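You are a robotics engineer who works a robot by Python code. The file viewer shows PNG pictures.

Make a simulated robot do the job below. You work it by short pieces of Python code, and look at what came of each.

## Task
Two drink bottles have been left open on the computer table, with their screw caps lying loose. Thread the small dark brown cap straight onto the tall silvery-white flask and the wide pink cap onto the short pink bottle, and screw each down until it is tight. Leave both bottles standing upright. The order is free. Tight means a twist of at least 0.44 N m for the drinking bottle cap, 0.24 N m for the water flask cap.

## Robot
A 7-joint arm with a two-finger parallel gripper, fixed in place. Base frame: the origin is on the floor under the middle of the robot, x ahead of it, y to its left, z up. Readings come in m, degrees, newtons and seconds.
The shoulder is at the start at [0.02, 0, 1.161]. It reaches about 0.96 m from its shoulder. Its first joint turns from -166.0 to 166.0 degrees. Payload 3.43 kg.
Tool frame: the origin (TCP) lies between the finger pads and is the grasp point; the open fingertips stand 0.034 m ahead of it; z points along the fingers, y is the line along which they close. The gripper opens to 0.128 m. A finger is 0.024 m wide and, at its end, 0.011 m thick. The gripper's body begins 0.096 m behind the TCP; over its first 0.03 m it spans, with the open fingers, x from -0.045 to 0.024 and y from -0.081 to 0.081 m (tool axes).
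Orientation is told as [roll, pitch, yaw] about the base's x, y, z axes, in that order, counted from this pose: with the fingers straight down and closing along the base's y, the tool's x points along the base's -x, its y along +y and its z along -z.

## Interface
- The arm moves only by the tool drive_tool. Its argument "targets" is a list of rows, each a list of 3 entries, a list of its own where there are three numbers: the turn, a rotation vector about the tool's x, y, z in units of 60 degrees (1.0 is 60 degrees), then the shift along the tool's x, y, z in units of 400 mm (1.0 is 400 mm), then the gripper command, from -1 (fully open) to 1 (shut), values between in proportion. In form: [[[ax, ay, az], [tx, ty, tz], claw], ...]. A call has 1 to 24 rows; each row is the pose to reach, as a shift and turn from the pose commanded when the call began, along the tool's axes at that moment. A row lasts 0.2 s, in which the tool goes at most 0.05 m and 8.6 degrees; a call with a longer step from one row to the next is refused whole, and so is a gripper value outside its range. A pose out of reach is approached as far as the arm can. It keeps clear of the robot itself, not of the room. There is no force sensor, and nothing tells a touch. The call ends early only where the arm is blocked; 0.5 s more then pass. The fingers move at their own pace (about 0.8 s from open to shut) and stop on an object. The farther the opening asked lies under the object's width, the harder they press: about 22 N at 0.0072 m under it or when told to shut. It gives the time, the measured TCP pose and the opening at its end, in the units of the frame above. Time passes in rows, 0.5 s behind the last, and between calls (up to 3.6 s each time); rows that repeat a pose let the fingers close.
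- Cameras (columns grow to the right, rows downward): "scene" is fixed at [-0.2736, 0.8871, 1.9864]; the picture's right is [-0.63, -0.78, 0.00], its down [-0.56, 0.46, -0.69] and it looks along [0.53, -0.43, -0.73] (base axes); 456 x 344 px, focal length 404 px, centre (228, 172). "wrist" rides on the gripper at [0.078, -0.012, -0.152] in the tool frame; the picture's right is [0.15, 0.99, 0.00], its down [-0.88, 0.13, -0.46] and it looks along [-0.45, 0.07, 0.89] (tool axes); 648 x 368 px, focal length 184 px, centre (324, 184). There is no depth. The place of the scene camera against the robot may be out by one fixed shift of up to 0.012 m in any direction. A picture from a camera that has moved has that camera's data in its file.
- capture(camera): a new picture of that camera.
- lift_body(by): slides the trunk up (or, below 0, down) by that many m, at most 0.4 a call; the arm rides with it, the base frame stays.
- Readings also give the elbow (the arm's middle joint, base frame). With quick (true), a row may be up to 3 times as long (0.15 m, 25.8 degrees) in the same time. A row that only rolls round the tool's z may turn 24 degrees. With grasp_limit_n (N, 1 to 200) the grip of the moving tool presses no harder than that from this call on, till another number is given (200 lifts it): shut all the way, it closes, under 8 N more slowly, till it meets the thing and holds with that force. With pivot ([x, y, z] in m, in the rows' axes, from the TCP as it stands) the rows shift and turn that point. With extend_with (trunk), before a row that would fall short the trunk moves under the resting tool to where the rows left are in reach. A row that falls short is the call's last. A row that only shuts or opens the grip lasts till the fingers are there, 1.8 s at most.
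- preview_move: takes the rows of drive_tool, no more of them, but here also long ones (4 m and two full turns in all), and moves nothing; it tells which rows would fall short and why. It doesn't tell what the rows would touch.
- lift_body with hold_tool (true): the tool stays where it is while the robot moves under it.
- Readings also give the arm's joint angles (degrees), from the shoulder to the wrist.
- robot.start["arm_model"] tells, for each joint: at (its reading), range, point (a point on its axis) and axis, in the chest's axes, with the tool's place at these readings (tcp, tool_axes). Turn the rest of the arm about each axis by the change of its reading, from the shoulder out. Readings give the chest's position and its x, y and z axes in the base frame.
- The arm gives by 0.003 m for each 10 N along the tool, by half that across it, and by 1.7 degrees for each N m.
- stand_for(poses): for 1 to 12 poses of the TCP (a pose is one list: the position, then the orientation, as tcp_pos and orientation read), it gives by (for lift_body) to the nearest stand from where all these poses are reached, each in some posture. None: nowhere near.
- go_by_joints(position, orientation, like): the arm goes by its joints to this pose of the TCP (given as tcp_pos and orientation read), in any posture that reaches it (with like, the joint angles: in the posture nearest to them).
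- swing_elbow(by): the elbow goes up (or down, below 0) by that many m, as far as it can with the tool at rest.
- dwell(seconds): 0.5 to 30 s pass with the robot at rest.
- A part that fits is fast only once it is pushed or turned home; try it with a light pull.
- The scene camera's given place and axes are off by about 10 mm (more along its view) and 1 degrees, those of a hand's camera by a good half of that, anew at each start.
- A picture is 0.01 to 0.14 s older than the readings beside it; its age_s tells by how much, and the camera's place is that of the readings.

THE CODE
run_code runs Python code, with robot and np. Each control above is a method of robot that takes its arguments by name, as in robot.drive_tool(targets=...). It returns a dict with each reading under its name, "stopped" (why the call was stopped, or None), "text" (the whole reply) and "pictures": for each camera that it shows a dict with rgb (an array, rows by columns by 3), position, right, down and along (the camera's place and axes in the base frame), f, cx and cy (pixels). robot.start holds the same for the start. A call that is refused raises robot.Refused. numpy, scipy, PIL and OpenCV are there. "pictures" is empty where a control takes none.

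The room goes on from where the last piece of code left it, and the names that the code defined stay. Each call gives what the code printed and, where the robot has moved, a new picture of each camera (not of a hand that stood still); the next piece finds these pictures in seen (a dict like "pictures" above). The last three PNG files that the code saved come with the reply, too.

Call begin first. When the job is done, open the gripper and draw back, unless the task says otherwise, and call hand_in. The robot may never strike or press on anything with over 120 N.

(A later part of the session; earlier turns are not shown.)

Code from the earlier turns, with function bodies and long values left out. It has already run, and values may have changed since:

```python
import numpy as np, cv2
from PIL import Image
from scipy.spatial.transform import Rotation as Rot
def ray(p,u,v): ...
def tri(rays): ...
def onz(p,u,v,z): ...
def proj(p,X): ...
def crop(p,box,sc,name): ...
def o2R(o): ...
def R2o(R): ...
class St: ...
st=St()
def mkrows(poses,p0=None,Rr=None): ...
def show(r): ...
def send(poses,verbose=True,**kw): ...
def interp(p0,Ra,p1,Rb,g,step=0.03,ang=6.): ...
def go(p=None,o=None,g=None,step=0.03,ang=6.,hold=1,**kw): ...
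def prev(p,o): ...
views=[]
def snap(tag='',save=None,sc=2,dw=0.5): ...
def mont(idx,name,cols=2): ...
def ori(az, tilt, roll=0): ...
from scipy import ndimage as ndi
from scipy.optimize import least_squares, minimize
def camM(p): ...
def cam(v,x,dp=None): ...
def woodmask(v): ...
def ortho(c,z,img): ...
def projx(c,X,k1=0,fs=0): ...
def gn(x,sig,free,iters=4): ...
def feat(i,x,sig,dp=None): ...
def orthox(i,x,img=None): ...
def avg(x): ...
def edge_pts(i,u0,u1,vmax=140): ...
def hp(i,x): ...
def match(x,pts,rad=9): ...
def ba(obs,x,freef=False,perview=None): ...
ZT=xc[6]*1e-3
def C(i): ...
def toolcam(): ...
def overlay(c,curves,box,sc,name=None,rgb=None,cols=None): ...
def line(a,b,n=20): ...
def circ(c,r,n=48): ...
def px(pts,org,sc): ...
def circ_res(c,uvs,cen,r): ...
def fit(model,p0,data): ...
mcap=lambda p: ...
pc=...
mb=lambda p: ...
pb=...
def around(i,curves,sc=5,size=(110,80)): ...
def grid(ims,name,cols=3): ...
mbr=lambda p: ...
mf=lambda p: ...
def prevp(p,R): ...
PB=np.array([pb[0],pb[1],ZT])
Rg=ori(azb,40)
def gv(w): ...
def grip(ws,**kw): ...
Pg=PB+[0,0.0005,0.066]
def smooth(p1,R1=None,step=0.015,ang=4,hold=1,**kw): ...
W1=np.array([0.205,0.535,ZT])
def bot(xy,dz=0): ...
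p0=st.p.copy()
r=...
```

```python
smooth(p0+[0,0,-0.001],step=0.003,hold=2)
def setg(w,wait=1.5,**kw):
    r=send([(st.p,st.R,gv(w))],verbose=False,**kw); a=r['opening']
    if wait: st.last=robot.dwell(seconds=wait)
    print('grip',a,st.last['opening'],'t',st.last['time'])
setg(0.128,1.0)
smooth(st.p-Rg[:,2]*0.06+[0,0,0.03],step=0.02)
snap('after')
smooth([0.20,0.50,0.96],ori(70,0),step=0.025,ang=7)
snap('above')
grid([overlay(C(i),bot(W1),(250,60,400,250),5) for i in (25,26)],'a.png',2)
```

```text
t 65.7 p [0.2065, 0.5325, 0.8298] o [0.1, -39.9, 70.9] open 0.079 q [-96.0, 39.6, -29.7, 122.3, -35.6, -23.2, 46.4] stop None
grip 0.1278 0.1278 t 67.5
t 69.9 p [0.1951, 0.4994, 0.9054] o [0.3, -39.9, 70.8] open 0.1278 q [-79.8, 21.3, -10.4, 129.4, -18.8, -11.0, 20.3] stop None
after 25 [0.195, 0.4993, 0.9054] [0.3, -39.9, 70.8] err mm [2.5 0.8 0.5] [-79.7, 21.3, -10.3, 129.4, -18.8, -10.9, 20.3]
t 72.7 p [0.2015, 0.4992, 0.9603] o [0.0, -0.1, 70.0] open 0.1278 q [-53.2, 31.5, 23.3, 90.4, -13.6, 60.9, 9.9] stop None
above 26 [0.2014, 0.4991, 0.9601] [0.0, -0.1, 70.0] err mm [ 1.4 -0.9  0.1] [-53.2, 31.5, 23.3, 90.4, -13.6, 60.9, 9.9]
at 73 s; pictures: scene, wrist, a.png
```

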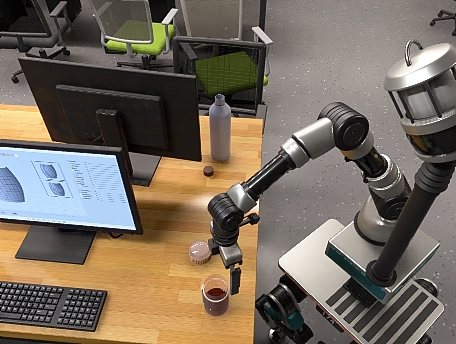

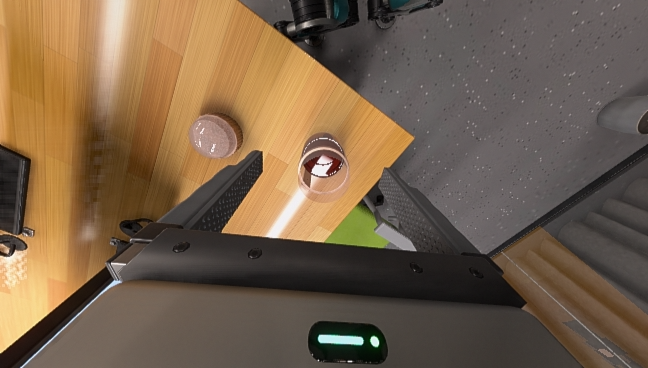

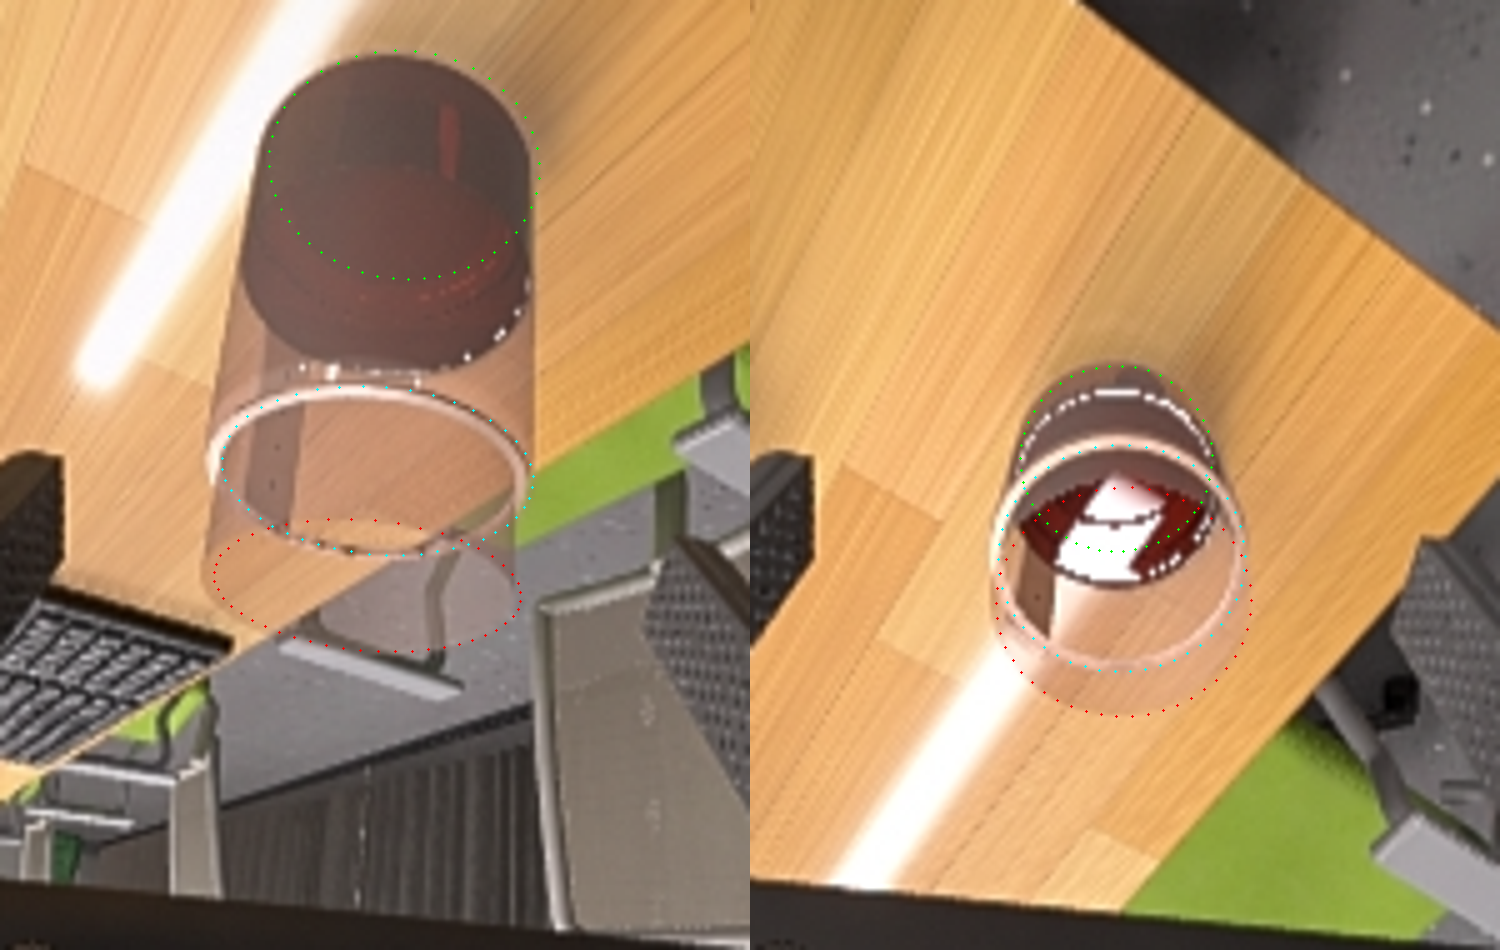

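```python
def turnto(yaw_from,yaw_to,p=None,step=15,hold=1,verbose=False):
    n=max(1,int(np.ceil(abs(yaw_to-yaw_from)/step))); p0=st.p.copy(); p=p0 if p is None else np.array(p,float)
    ps=[(p0+(p-p0)*k/n,ori(yaw_from+(yaw_to-yaw_from)*k/n,0),st.g) for k in range(1,n+1)]
    return send(ps+[ps[-1]]*hold,verbose=verbose)
smooth([0.205,0.534,0.935],ori(70,0),verbose=False)
i0=len(views); snap('b70')
y=70
for y2 in (-20,-100,70,160,230):
    turnto(y,y2); y=y2; snap('b%d'%y)
grid([around(i,bot([0.2065,0.533]),5,(110,110)) for i in range(i0,i0+6)],'a.png')
```

```text
b70 27 [0.2056, 0.531, 0.9354] [0.0, -0.1, 70.0] err mm [ 0.6 -3.   0.4] [-55.9, 38.0, 22.3, 83.8, -15.4, 61.2, 11.2]
b-20 28 [0.2057, 0.5321, 0.9366] [-0.1, 0.0, -19.9] err mm [ 0.7 -1.9  1.6] [-69.2, 36.5, 2.3, 83.4, -1.5, 60.1, 91.6]
b-100 29 [0.208, 0.5326, 0.935] [-0.2, 0.1, -100.1] err mm [ 3.  -1.4  0. ] [-80.9, 37.4, -15.3, 83.4, 10.8, 60.6, 163.3]
b70 30 [0.2064, 0.5334, 0.9349] [0.0, -0.3, 69.8] err mm [ 1.4 -0.6 -0.1] [-56.2, 38.2, 21.9, 83.4, -15.3, 61.2, 11.4]
b160 31 [0.2069, 0.5331, 0.9345] [0.1, -0.1, 160.0] err mm [ 1.9 -0.9 -0.5] [-44.5, 43.1, 41.2, 83.2, -29.7, 65.0, -69.3]
b230 32 [0.2059, 0.5314, 0.9349] [0.2, -0.1, -130.1] err mm [ 0.9 -2.6 -0.1] [-37.3, 48.5, 54.9, 83.4, -41.0, 69.6, -132.4]
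at 87 s; pictures: scene, wrist, a.png
```

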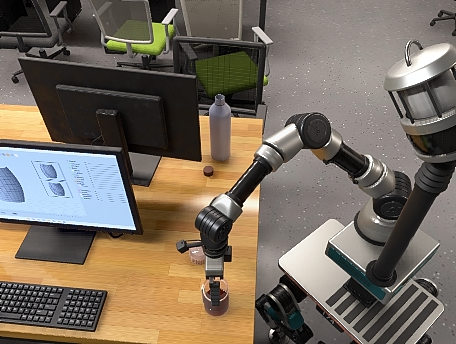

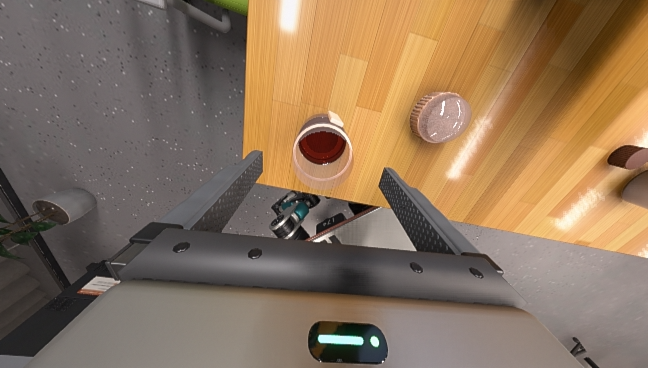

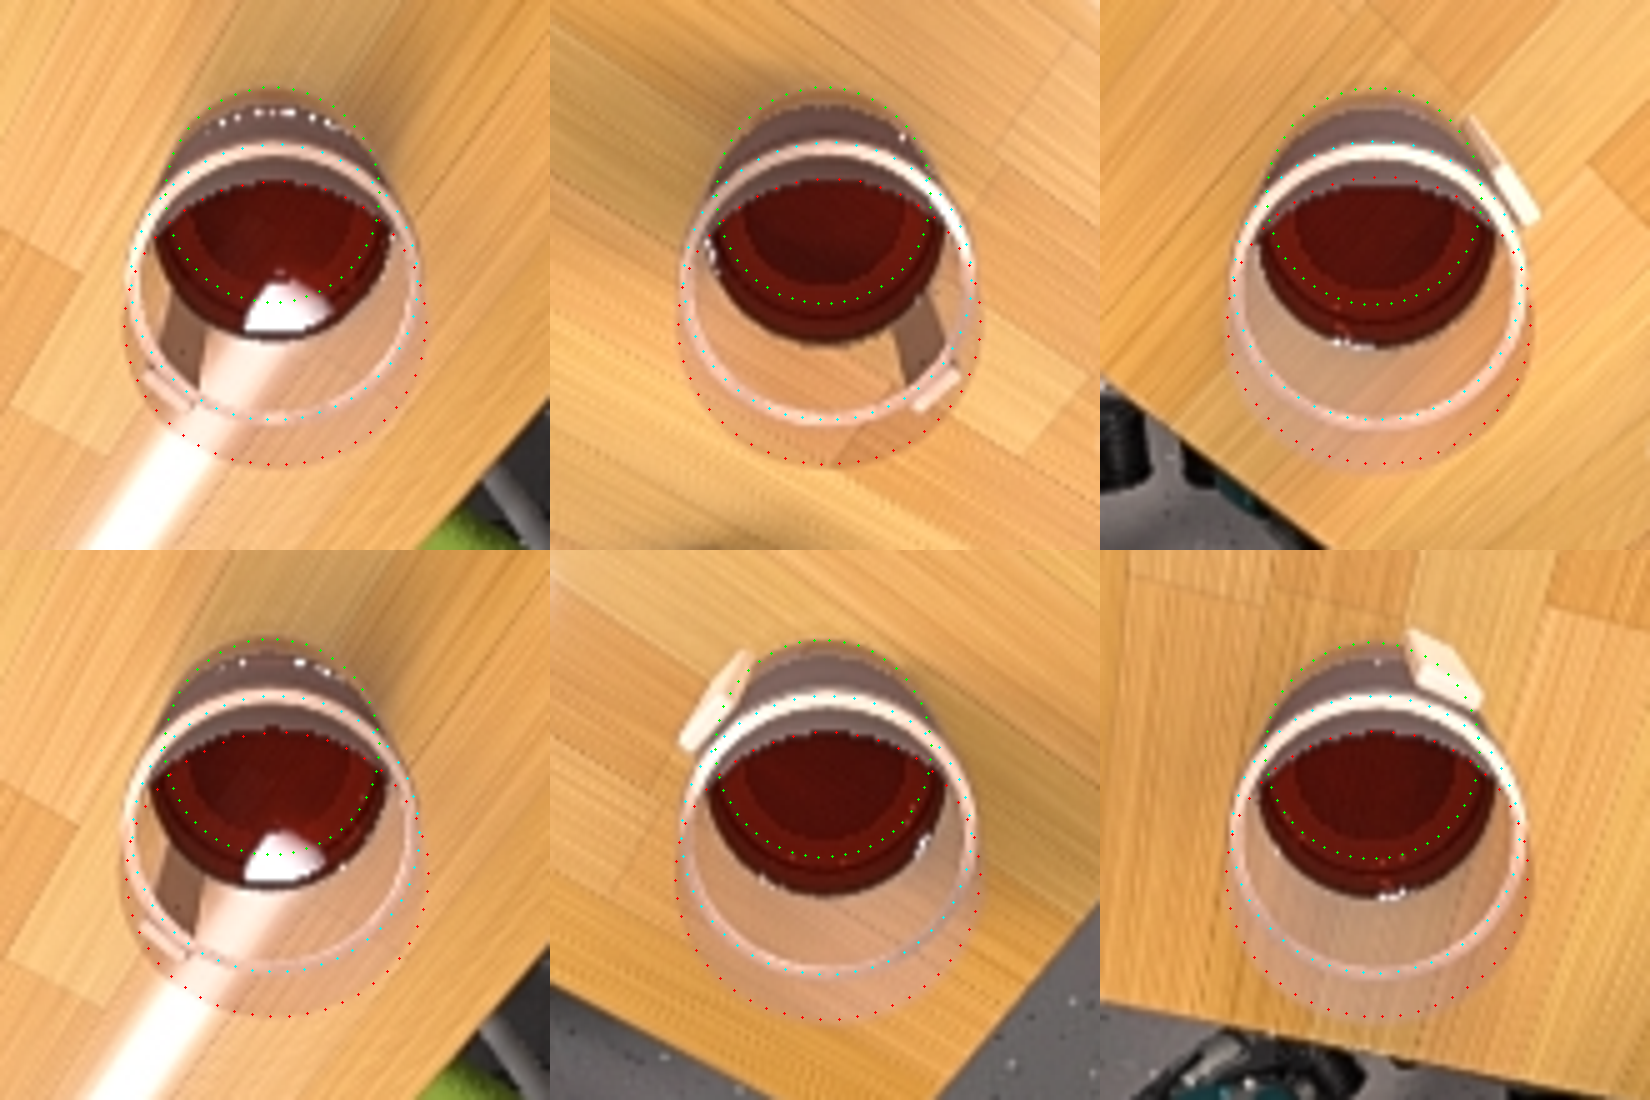

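```python
TC=toolcam()
def cmdcam(v):
    v=views[v] if isinstance(v,int) else v
    p,R=v['cmd']
    return dict(rgb=v['rgb'],position=p+R@TC['position'],right=R@TC['right'],down=R@TC['down'],along=R@TC['along'],f=184.2,cx=324.,cy=184.)
def samp(img,uv): return ndi.map_coordinates(img,[uv[...,1]-.5,uv[...,0]-.5],order=1)
def ringfit(c,cen,r,img,kind='ridge',w=0.0007,angs=None,freer=True):
    t=np.radians(np.arange(0,360,2) if angs is None else angs); U=np.c_[np.cos(t),np.sin(t),0*t]
    def sc(q):
        cc=np.array(cen)+[q[0]*1e-3,q[1]*1e-3,0]; rr=r+(q[2]*1e-3 if freer else 0)
        g=lambda d:samp(img,proj(c,cc+U*(rr+d)))
        v=(2*g(0)-g(-3*w)-g(3*w)) if kind=='ridge' else (g(w)-g(-w))*(1 if kind=='out' else -1) if kind!='abs' else abs(g(w)-g(-w))
        return -np.mean(np.sign(v)*np.sqrt(abs(v)+1))
    best=min((minimize(sc,[a,b,0],method='Nelder-Mead',options=dict(initial_simplex=np.array([a,b,0])+np.vstack([np.zeros(3),np.eye(3)*0.7]),xatol=0.01)) for a in(-1.5,0,1.5) for b in(-1.5,0,1.5)),key=lambda s_:s_.fun)
    return np.array(cen)+[best.x[0]*1e-3,best.x[1]*1e-3,0],r+best.x[2]*1e-3,-best.fun
def axisfit(idx,cs):
    A=np.vstack([np.hstack([np.eye(2),views[i]['cmd'][1][:2,:2]]) for i in idx]); b=np.concatenate([c[:2] for c in cs])
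    sol=np.linalg.lstsq(A,b,rcond=None)[0]; print('axis',sol[:2],'tool-frame bias mm',sol[2:]*1e3,'res',(A@sol-b)*1e3); return sol
cs=[]
for i in range(27,33):
    c,r,q=ringfit(cmdcam(i),[0.205,0.534,ZT+pb[3]],0.038,views[i]['rgb'][...,2].astype(float)); cs.append(c); print(i,c,r,q)
sol=axisfit(range(27,33),cs); BP=sol[:2].copy()
turnto(230,220,[0.3876,0.461,0.935],step=1.5)
smooth([0.3876,0.461,0.85],verbose=False)
i0=len(views); snap('c220'); y=220
for y2 in (130,40,-50,200):
    turnto(y,y2); y=y2; snap('c%d'%y)
grid([around(i,[circ(*a) for a in mcap(pc)],5,(110,110)) for i in range(i0,i0+5)],'a.png')
```

```text
27 [0.2067 0.5348 0.8547] 0.03685453280596784 9.339897845668814
28 [0.2053 0.5347 0.8547] 0.03713434913659913 10.154490139124109
29 [0.2061 0.5342 0.8547] 0.037302298453724105 10.65540388906152
30 [0.206  0.5329 0.8547] 0.0368570409372741 9.313248427454427
31 [0.206  0.534  0.8547] 0.0371322590647329 9.499475232972827
32 [0.2057 0.5357 0.8547] 0.03708049255743959 10.217861337920654
axis [0.206  0.5344] tool-frame bias mm [ 0.3634 -0.2424] res [-0.6238 -0.8632  0.2102 -0.4343 -0.3591  0.6124  0.044   1.0445  0.4114  0.4855  0.3174 -0.8449]
c220 33 [0.3889, 0.4607, 0.8518] [-0.2, -0.1, -139.9] err mm [ 1.3 -0.3  1.8] [-23.4, 56.7, 47.5, 79.8, -43.7, 62.7, -142.1]
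c130 34 [0.3895, 0.4603, 0.8522] [0.0, -0.1, 130.0] err mm [ 1.9 -0.7  2.2] [-32.6, 50.7, 30.2, 79.7, -27.6, 57.0, -61.3]
c40 35 [0.3889, 0.4596, 0.8492] [0.1, 0.0, 39.9] err mm [ 1.3 -1.4 -0.8] [-44.9, 47.2, 10.0, 80.0, -9.2, 53.4, 17.2]
c-50 36 [0.3888, 0.4598, 0.8495] [0.1, 0.0, -49.9] err mm [ 1.2 -1.2 -0.5] [-58.0, 47.3, -10.6, 79.9, 9.6, 53.6, 94.9]
c200 37 [0.3888, 0.4595, 0.8494] [0.0, 0.1, -160.1] err mm [ 1.2 -1.5 -0.6] [-24.7, 55.5, 44.8, 79.8, -41.4, 61.7, -123.1]
at 103 s; pictures: scene, wrist, a.png
```

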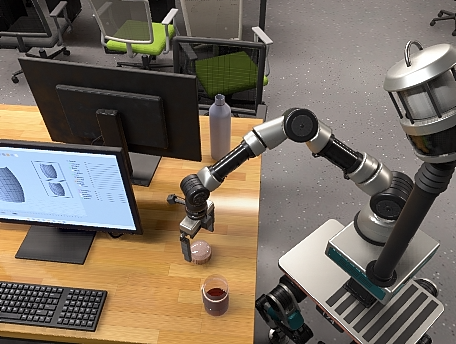

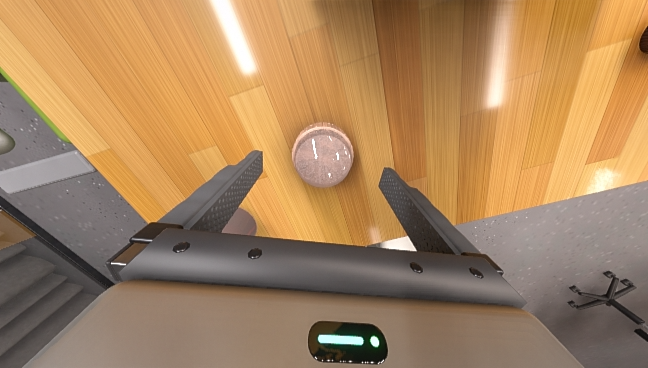

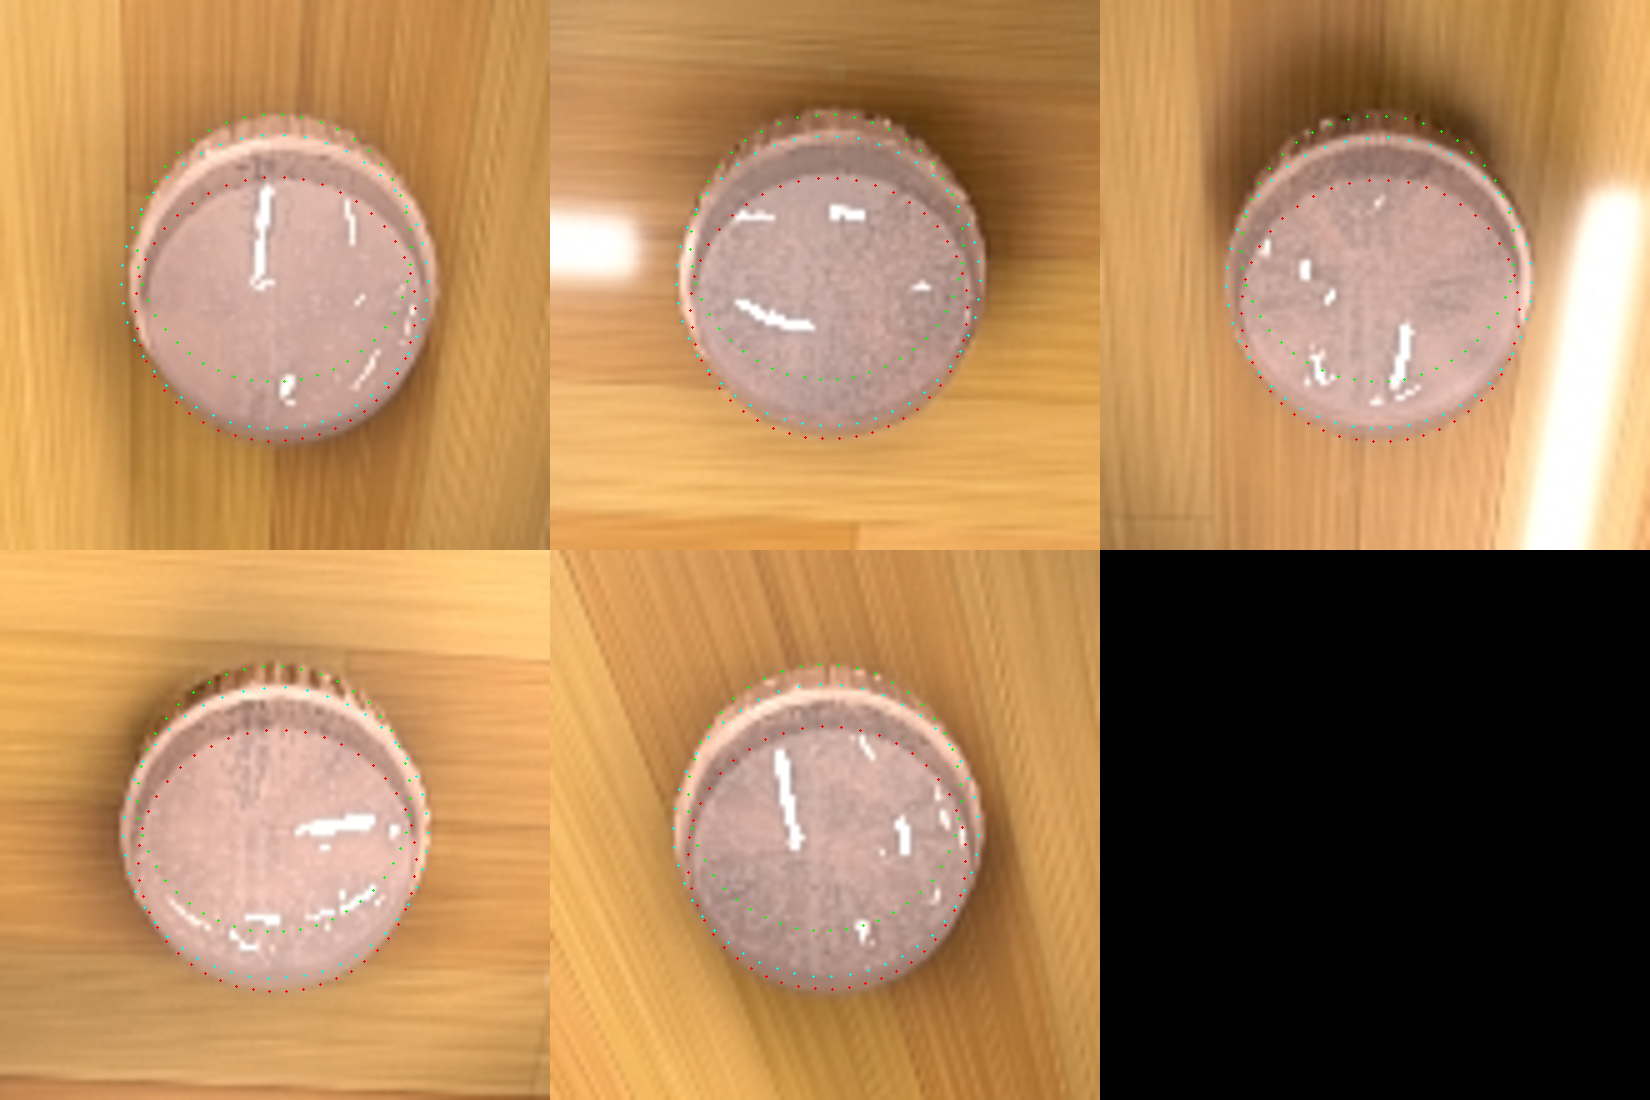

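```python
cs=[]
for i in range(33,38):
    yw=R2o(views[i]['cmd'][1])[2]
    angs=np.r_[np.arange(60,115,2),np.arange(245,300,2)]+yw
    c,r,q=ringfit(cmdcam(i),[0.3876,0.461,ZT+0.030],0.038,views[i]['rgb'][...,2].astype(float),'abs',w=0.001,angs=np.r_[np.arange(60,125,2),np.arange(235,300,2)]+yw)
    c2,r2,q=ringfit(cmdcam(i),[0.3876,0.461,ZT+0.047],0.033,views[i]['rgb'][...,2].astype(float),'in',w=0.001,angs=np.r_[np.arange(-50,50,2),np.arange(150,210,2)]+yw)
    R=views[i]['cmd'][1]; p=views[i]['cmd'][0]
    t=np.array([(R.T@(c2-p))[0],(R.T@(c-p))[1],0]); cs.append(p+R@t); print(i,t*1e3,r,r2)
sol=axisfit(range(33,38),cs); CP=sol[:2].copy()
setg(0.10,0.5)
smooth([CP[0],CP[1],0.790],step=0.012)
snap('pre')
setg(0.0,2.0)
snap('held')
grid([overlay(C(i),[circ(*a) for a in mcap(pc)],(250,120,400,250),6) for i in (-2,-1)],'a.png',2)
```

```text
33 [0.4877 0.655  0.    ] 0.03879857857437548 0.03253953948391311
34 [1.571  0.3182 0.    ] 0.03827607080130396 0.03193773785929622
35 [ 1.3933 -0.5823  0.    ] 0.03863148285092816 0.0315894499532511
36 [-0.181   0.0259  0.    ] 0.038727215013512714 0.03268045091909842
37 [ 0.2442 -0.4556  0.    ] 0.03894587628889613 0.03271957754674347
axis [0.3877 0.4604] tool-frame bias mm [ 0.7264 -0.1232] res [-0.2299  0.1671 -0.1173  0.3482  0.3031  0.1978 -0.6101  0.0168  0.6543 -0.7299]
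grip 0.1002 0.1002 t 104.2
t 106.3 p [0.3887, 0.4584, 0.7916] o [0.0, 0.0, -160.1] open 0.1002 q [-26.2, 60.4, 41.7, 80.4, -44.3, 56.3, -121.5] stop None
pre 38 [0.3888, 0.4583, 0.7918] [0.0, 0.1, -160.1] err mm [ 1.1 -2.1  1.8] [-26.1, 60.3, 41.7, 80.4, -44.3, 56.2, -121.5]
grip 0.0762 0.0762 t 109.7
held 39 [0.3888, 0.4583, 0.7918] [0.0, 0.1, -160.1] err mm [ 1.1 -2.1  1.8] [-26.1, 60.3, 41.7, 80.4, -44.3, 56.3, -121.5]
at 110 s; pictures: scene, wrist, a.png
```

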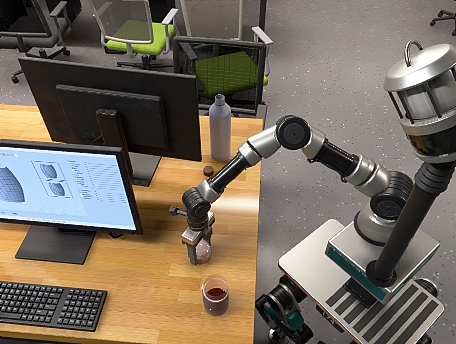

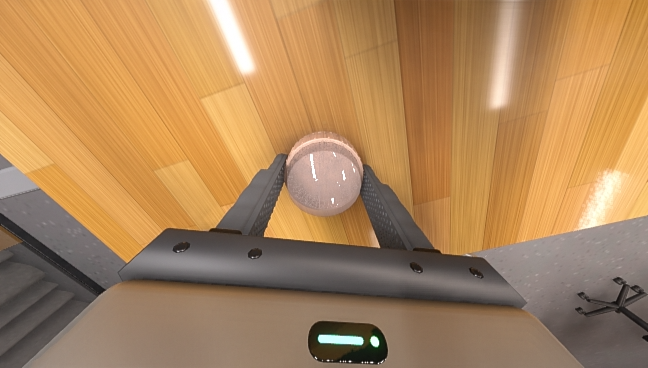

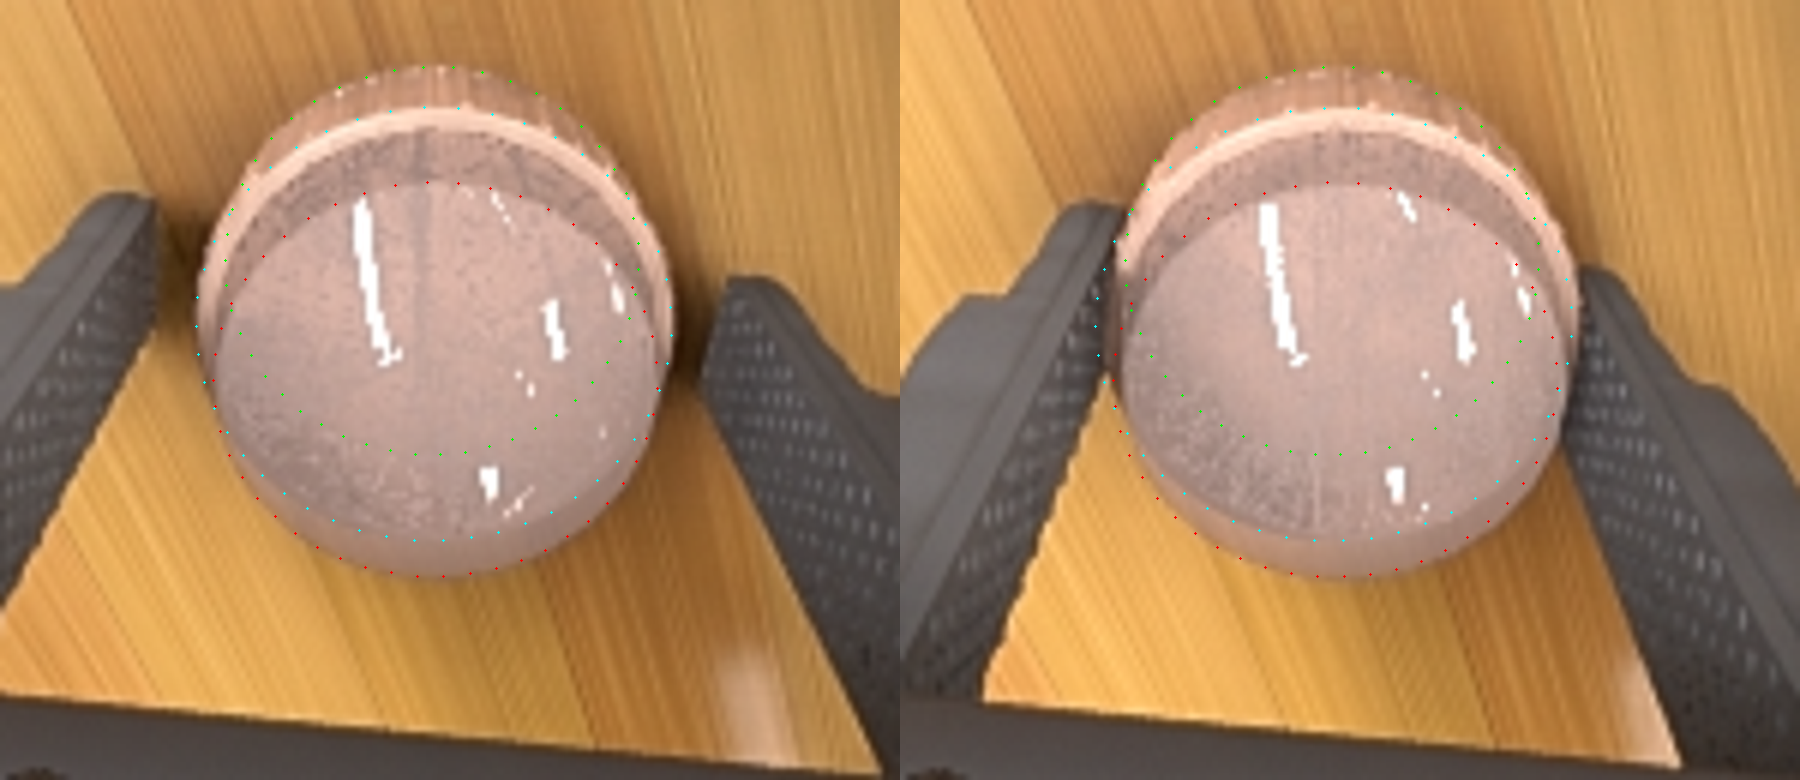

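```python
def cap_in_tool(i,zb,r1,h1,r2,h2):
    p,R=views[i]['cmd']; yw=R2o(R)[2]; im=views[i]['rgb'][...,2].astype(float)
    c,r,q=ringfit(cmdcam(i),[p[0],p[1],p[2]-zb+h1],r1,im,'abs',w=0.001,angs=np.r_[np.arange(55,80,2),np.arange(280,305,2),np.arange(105,125,2),np.arange(235,255,2)]+yw)
    c2,r2,q=ringfit(cmdcam(i),[p[0],p[1],p[2]-zb+h2],r2,im,'in',w=0.001,angs=np.r_[np.arange(-50,50,2),np.arange(150,210,2)]+yw)
    print('cap in tool mm',(R.T@(c-p))[:2]*1e3,(R.T@(c2-p))[:2]*1e3,r,r2)
cap_in_tool(38,0.039,0.0385,0.03,0.0327,0.047);cap_in_tool(39,0.039,0.0385,0.03,0.0327,0.047)
smooth([CP[0],CP[1],0.95],step=0.025)
snap('up'); cap_in_tool(-1,0.039,0.0385,0.03,0.0327,0.047)
smooth([BP[0],BP[1],0.95],ori(235,0),step=0.025)
smooth([BP[0],BP[1],0.933],step=0.01)
p=snap('hover'); cap_in_tool(-1,0.039,0.0385,0.03,0.0327,0.047)
def scene(box=None,sc=8,name='b.png'):
    p=robot.capture(camera='scene')['pictures']['scene']
    if box: crop(p,box,sc,name)
    return p
overlay(cmdcam(-1),bot(BP),(250,100,400,250),7,'a.png')
scene((185,245,255,325),12);
```

```text
cap in tool mm [ 2.8031 -1.2823] [ 0.6258 -0.563 ] 0.03843756154698002 0.03267996111336794
cap in tool mm [-1.3354  1.5783] [0.5449 0.7054] 0.03808054265123331 0.032607642506657056
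t 112.9 p [0.3897, 0.4596, 0.9501] o [0.0, 0.1, -160.1] open 0.0762 q [-23.5, 48.2, 48.4, 75.6, -36.1, 71.8, -126.7] stop None
up 40 [0.3897, 0.4596, 0.9501] [0.0, 0.1, -160.1] err mm [ 2.  -0.8  0.1] [-23.5, 48.2, 48.3, 75.5, -36.1, 71.8, -126.7]
cap in tool mm [-1.0712  1.6058] [0.9564 0.0937] 0.03793186187293524 0.03225770008924265
t 116.6 p [0.2065, 0.5331, 0.95] o [0.1, 0.1, -125.3] open 0.0762 q [-36.7, 48.0, 56.6, 82.5, -41.1, 71.4, -137.2] stop None
t 117.7 p [0.2078, 0.5324, 0.9352] o [0.1, 0.1, -125.4] open 0.0762 q [-36.8, 49.0, 55.8, 83.5, -41.9, 69.6, -136.7] stop None
hover 41 [0.208, 0.5323, 0.9351] [0.1, 0.0, -125.4] err mm [ 2.  -2.1  2.1] [-36.8, 49.0, 55.8, 83.5, -41.9, 69.6, -136.7]
cap in tool mm [-1.8249  1.5136] [0.0312 0.0803] 0.03823063027661717 0.03302439975061981
at 118 s; pictures: scene, wrist, a.png, b.png
```

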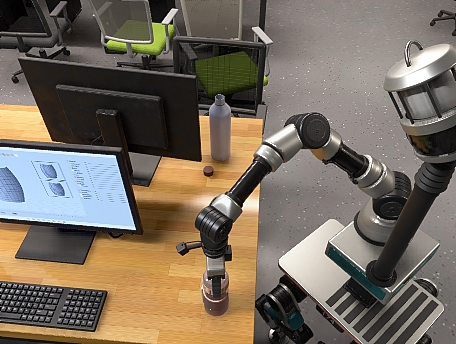

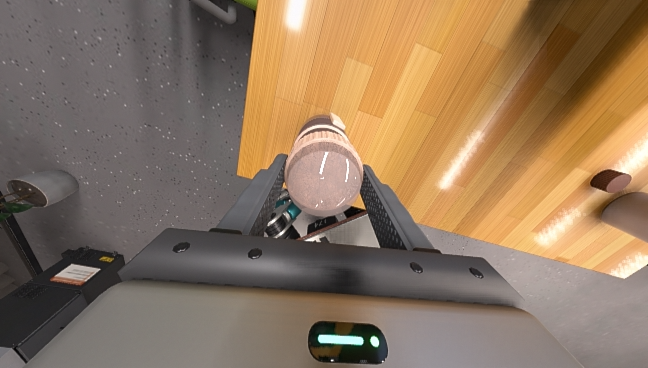

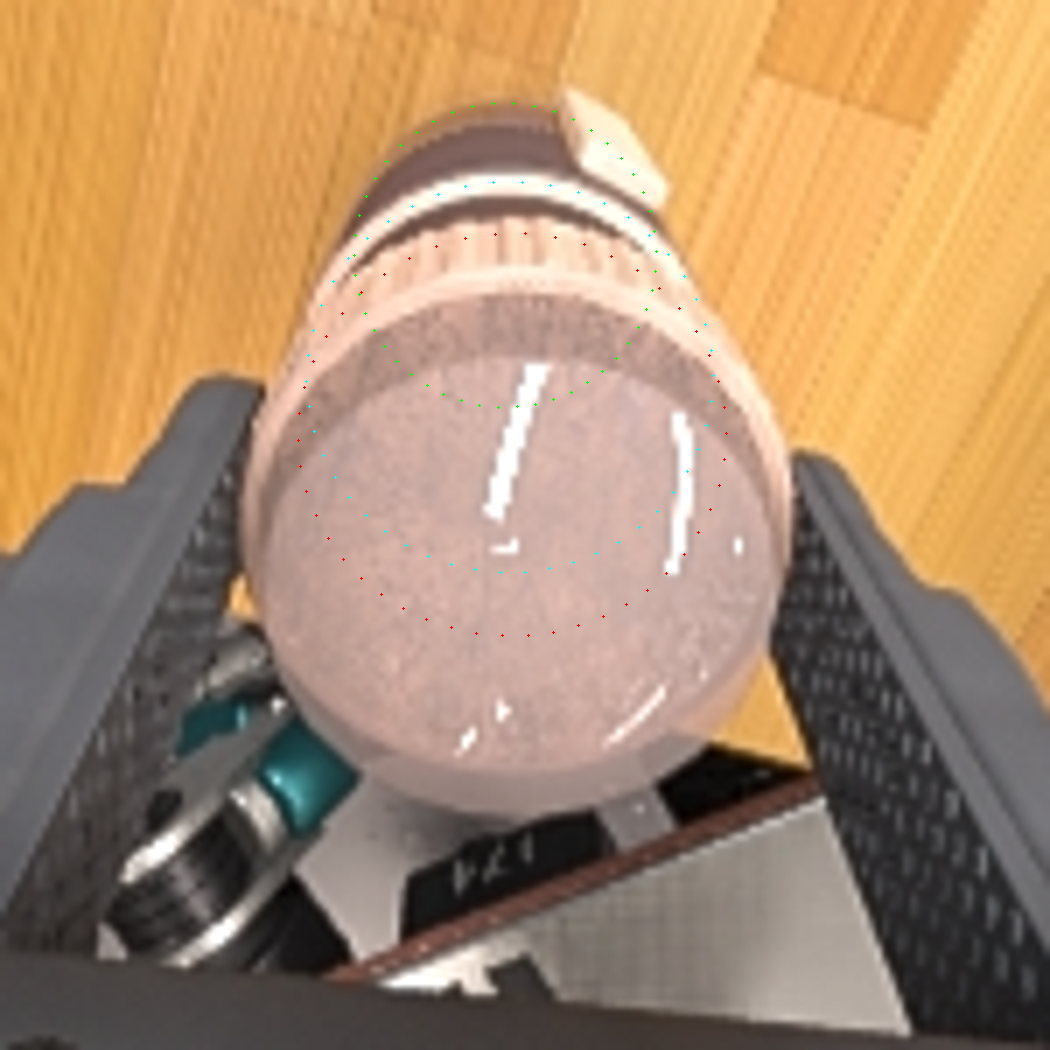

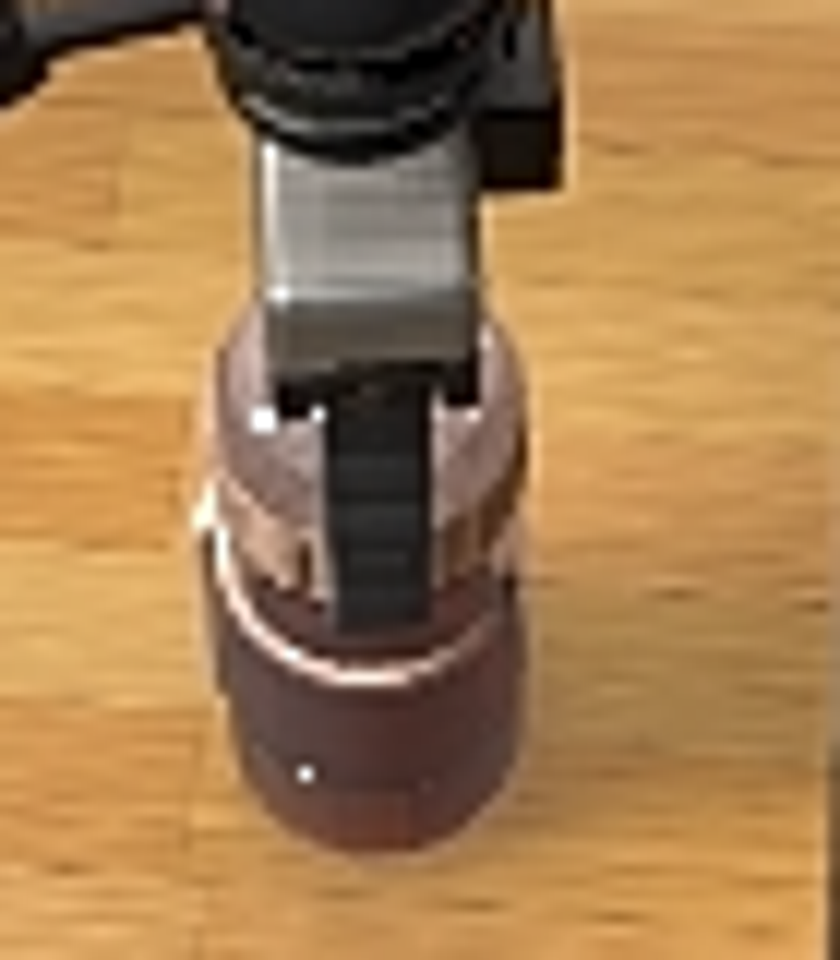

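```python
def track(ref,cur,q0=None,excl=None,free=(0,1,2,3,4,5),sig=1.2):
    # pose error of the tool in view cur (mm, deg; base axes) against its command, taking ref as true
    vr,vc=views[ref],views[cur]; cr=cmdcam(vr)
    def prep(v):
        m=woodmask(v).astype(np.float32); g=np.log(v['rgb'][...,1].astype(np.float32)+5)
        cv2.ellipse(m,(324,165),(55,65),0,0,360,0,-1)
        b=lambda a,s_:cv2.GaussianBlur(a,(0,0),s_)
        return (b(g*m,sig)/(b(m,sig)+1e-5)-b(g*m,sig*4)/(b(m,sig*4)+1e-5))*m, cv2.erode(m,np.ones((5,5),np.uint8))
    fr,mr=prep(vr); fc,mc=prep(vc)
    vv,uu=np.nonzero(mr); sel=(np.arange(len(uu))%2==0); uu=uu[sel]+.5; vv=vv[sel]+.5
    d=cr['along']+np.outer((uu-324)/184.2,cr['right'])+np.outer((vv-184)/184.2,cr['down'])
    X=cr['position']+d*((ZT-0.001-cr['position'][2])/d[:,2])[:,None]; a=samp(fr,np.c_[uu,vv])
    p,R=vc['cmd']
    def uvq(q): return proj(cmdcam(dict(rgb=None,cmd=(p+q[:3]*1e-3,Rot.from_rotvec(np.radians(q[3:])).as_matrix()@R))),X)
    q=np.zeros(6) if q0 is None else np.array(q0,float); free=list(free)
    gy,gx=np.gradient(fc)
    for it in range(25):
        uv=uvq(q); ok=samp(mc,uv)>0.99
        r=(samp(fc,uv)-a)[ok]; g=np.c_[samp(gx,uv),samp(gy,uv)][ok]
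        J=np.array([(((uvq(q+np.eye(6)[k]*0.05)-uv)/0.05)[ok]*g).sum(1) for k in free]).T
        w=1/(1+(r/(2*np.median(abs(r))+1e-6))**2)
        dq=-np.linalg.solve(J.T@(J*w[:,None]),J.T@(w*r)); q[free]+=dq
        if abs(dq).max()<0.003: break
    return q
REF=41
for z in (0.927,0.923,0.920,0.917,0.914):
    go([BP[0],BP[1],z],verbose=False,hold=1); snap('z%.3f'%z); q=track(REF,-1); print('   vis',q)
    if q[2]>2.0: break
overlay(cmdcam(-1),bot(BP),(250,100,400,250),7,'a.png');
```

```text
z0.927 42 [0.2073, 0.5325, 0.9285] [0.1, 0.1, -125.4] err mm [ 1.3 -1.9  1.5] [-37.0, 49.4, 55.5, 83.9, -42.2, 68.9, -136.4]
   vis [-0.7271  0.45   -0.5052 -0.0065 -0.0074 -0.0157]
z0.923 43 [0.2068, 0.5325, 0.9237] [0.1, 0.1, -125.4] err mm [ 0.8 -1.9  0.7] [-37.2, 49.7, 55.2, 84.0, -42.4, 68.5, -136.2]
   vis [-1.3714  0.9299 -0.4464 -0.0014 -0.0016 -0.0099]
z0.920 44 [0.2058, 0.5327, 0.9212] [0.1, 0.1, -125.4] err mm [-0.2 -1.7  1.2] [-37.1, 49.9, 55.1, 84.3, -42.6, 68.1, -136.1]
   vis [-0.5772  0.2013 -0.4816  0.0106 -0.0005  0.0077]
z0.917 45 [0.2053, 0.5325, 0.9165] [0.1, 0.0, -125.4] err mm [-0.7 -1.9 -0.5] [-37.1, 50.1, 54.9, 84.6, -42.8, 67.6, -135.9]
   vis [-1.1119 -0.4714 -1.5617  0.0197 -0.0257  0.0204]
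z0.914 46 [0.2067, 0.5325, 0.9146] [0.1, 0.1, -125.4] err mm [ 0.7 -1.9  0.6] [-37.2, 50.3, 54.7, 84.5, -43.0, 67.5, -135.9]
   vis [-0.4788  0.3101 -0.7205  0.02   -0.0408  0.0276]
at 124 s; pictures: scene, wrist, a.png
```

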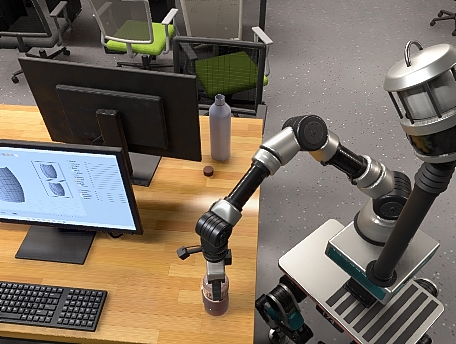

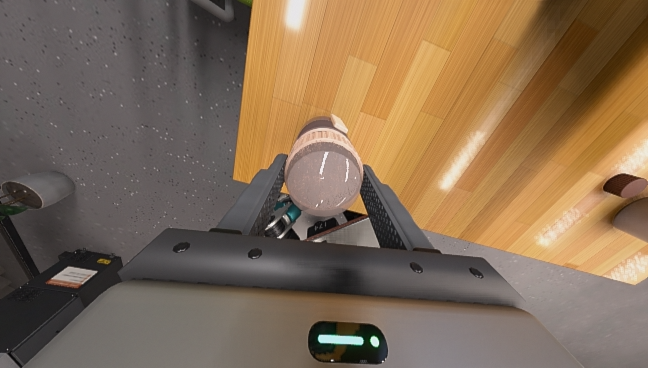

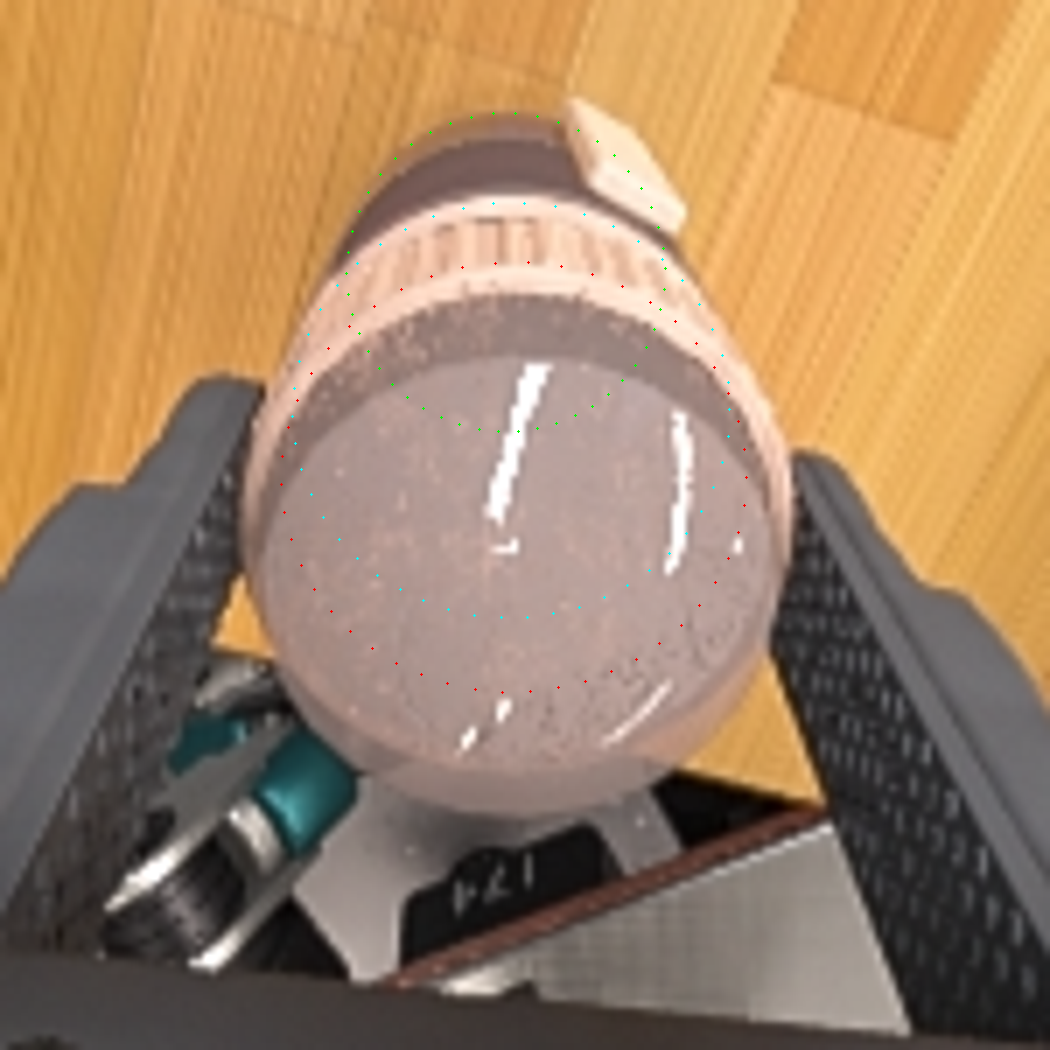

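```python
for z in (0.911,0.908,0.905,0.902,0.899,0.896,0.893,0.890):
    go([BP[0],BP[1],z],verbose=False,hold=1); snap('z%.3f'%z); q=track(REF,-1); print('   vis',q)
    if q[2]>1.3: break
overlay(cmdcam(-1),bot(BP),(250,100,400,250),7,'a.png');
```

```text
z0.911 47 [0.2075, 0.5316, 0.913] [0.1, 0.1, -125.4] err mm [ 1.5 -2.8  2. ] [-37.2, 50.5, 54.6, 84.7, -43.1, 67.2, -135.8]
   vis [-0.4461  0.0551 -0.49    0.0027 -0.0239  0.0144]
z0.908 48 [0.2064, 0.5308, 0.9092] [0.1, 0.1, -125.4] err mm [ 0.4 -3.6  1.2] [-37.3, 50.7, 54.4, 84.9, -43.3, 66.9, -135.7]
   vis [-0.3708 -0.0136 -0.3835  0.0028 -0.0152  0.0187]
z0.905 49 [0.2072, 0.5323, 0.9059] [0.1, 0.1, -125.4] err mm [ 1.2 -2.1  0.9] [-37.3, 50.9, 54.3, 85.0, -43.4, 66.5, -135.6]
   vis [-0.3895 -0.0819 -0.5093  0.0267 -0.0365  0.0368]
z0.902 50 [0.2067, 0.5325, 0.9019] [0.1, 0.0, -125.4] err mm [ 0.7 -1.9 -0.1] [-37.5, 51.2, 54.0, 84.9, -43.6, 66.4, -135.6]
   vis [ 0.1156  0.7163 -0.7435 -0.027  -0.0109  0.026 ]
z0.899 51 [0.2063, 0.5324, 0.9019] [0.2, 0.1, -125.4] err mm [ 0.3 -2.   2.9] [-37.6, 51.2, 54.0, 85.0, -43.7, 66.2, -135.4]
   vis [-0.2126  0.6786  2.2174  0.0355 -0.1341 -0.0104]
at 130 s; pictures: scene, wrist, a.png
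```

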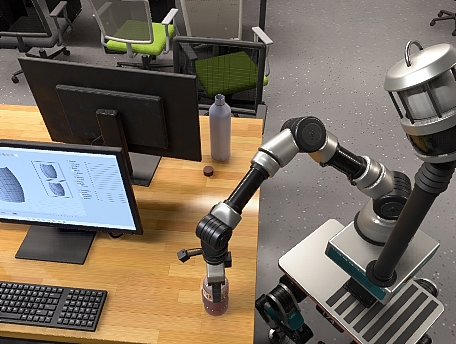

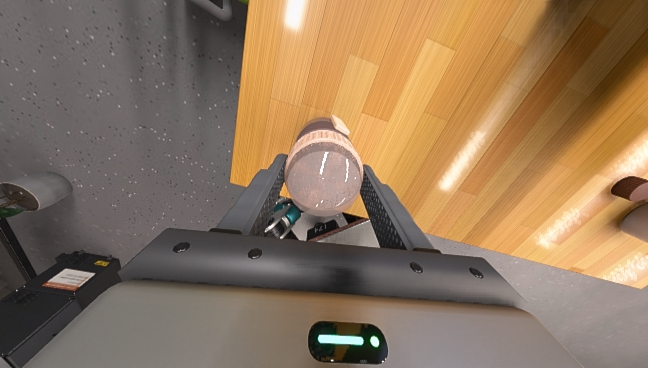

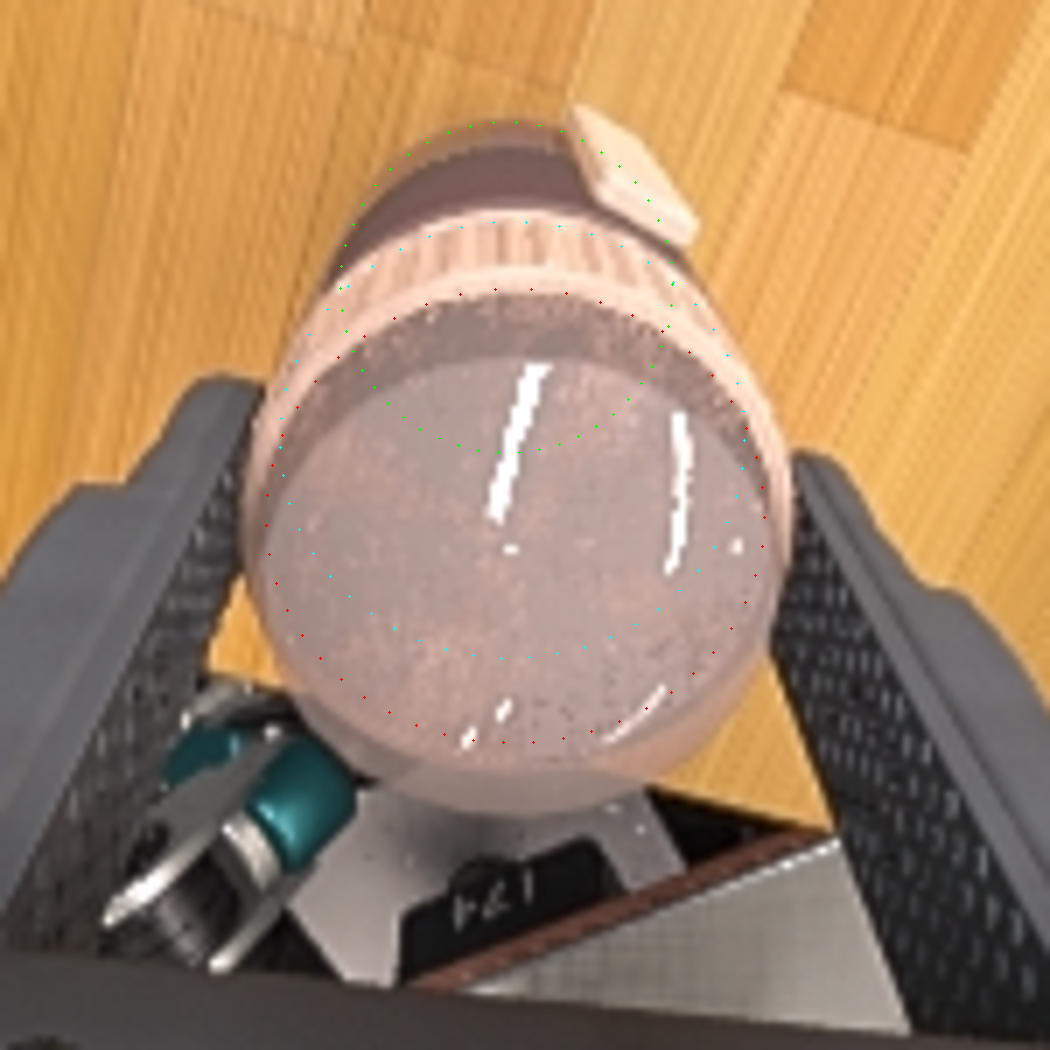

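```python
REFS={-100:29,-20:28,70:30,160:31,230:32}
def yawof(R): return R2o(R)[2]
def wrap(a): return (a+180)%360-180
def state(tag,refs):
    p=snap(tag); yw=yawof(st.R)
    k=min(refs,key=lambda k:abs(wrap(k-yw)))
    e=wrap(yawof(p['R'])-yw)
    q=track(refs[k],-1,q0=np.r_[0,0,(p['tcp']-st.p)[2]*1e3-1,0,0,e])
    print('    yaw cmd %.1f  read err %.2f  vis'%(yw,e),q,' z true %.4f'%(st.p[2]+q[2]*1e-3),'open',p['open'])
    return q,e
def topview(i,cen,z,half=0.07,n=420):
    a=np.linspace(-half,half,n); X,Y=np.meshgrid(a,-a)
    uv=(proj(cmdcam(i),np.stack([cen[0]+X,cen[1]+Y,0*X+z],-1))-0.5).astype(np.float32)
    return cv2.remap(views[i]['rgb'],uv[...,0],uv[...,1],cv2.INTER_CUBIC)
def scrop(box,sc): 
    im=Image.fromarray(scene()['rgb']).crop(box); return np.array(im.resize((im.width*sc,im.height*sc),Image.BICUBIC))
y=235; state('s235',REFS); ims=[topview(-1,BP,ZT+0.1)]; sims=[scrop((190,265,240,325),8)]
for y2,z in ((205,0.8985),(160,0.898),(115,0.8975)):
    turnto(y,y2,[BP[0],BP[1],z],step=7.5); y=y2
    q,e=state('s%d'%y,REFS); ims.append(topview(-1,BP,ZT+0.1)); sims.append(scrop((190,265,240,325),8))
    if e>0.8: break
grid(ims,'a.png',4); grid(sims,'b.png',4)
```

```text
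s235 52 [0.2063, 0.5324, 0.9019] [0.2, 0.1, -125.4] err mm [ 0.3 -2.   2.9] [-37.6, 51.2, 54.0, 85.0, -43.7, 66.2, -135.4]
    yaw cmd -125.0  read err -0.40  vis [-0.1672  0.6721  2.444   0.2659 -0.1617 -0.3037]  z true 0.9014 open 0.0762
s205 53 [0.2072, 0.5328, 0.903] [0.1, 0.1, -154.9] err mm [ 1.2 -1.6  4.5] [-40.6, 48.4, 48.1, 85.0, -38.4, 63.9, -108.8]
    yaw cmd -155.0  read err 0.10  vis [-0.7195  0.4515  2.6007  0.1141 -0.0726  0.0648]  z true 0.9011 open 0.0762
s160 54 [0.2058, 0.5339, 0.9029] [0.2, 0.1, 160.4] err mm [-0.2 -0.5  4.9] [-46.0, 45.1, 38.5, 84.6, -30.4, 61.2, -69.2]
    yaw cmd 160.0  read err 0.40  vis [-0.6091 -0.0599  4.0206 -0.1381 -0.2131  0.39  ]  z true 0.9020 open 0.0762
s115 55 [0.2075, 0.5343, 0.9014] [0.2, 0.1, 115.0] err mm [ 1.5 -0.1  3.9] [-51.9, 42.5, 28.6, 84.3, -22.1, 59.0, -29.4]
    yaw cmd 115.0  read err 0.00  vis [-0.3002 -0.154   2.9626 -0.4091  0.0931  0.3007]  z true 0.9005 open 0.0762
at 136 s; pictures: scene, wrist, a.png, b.png
```

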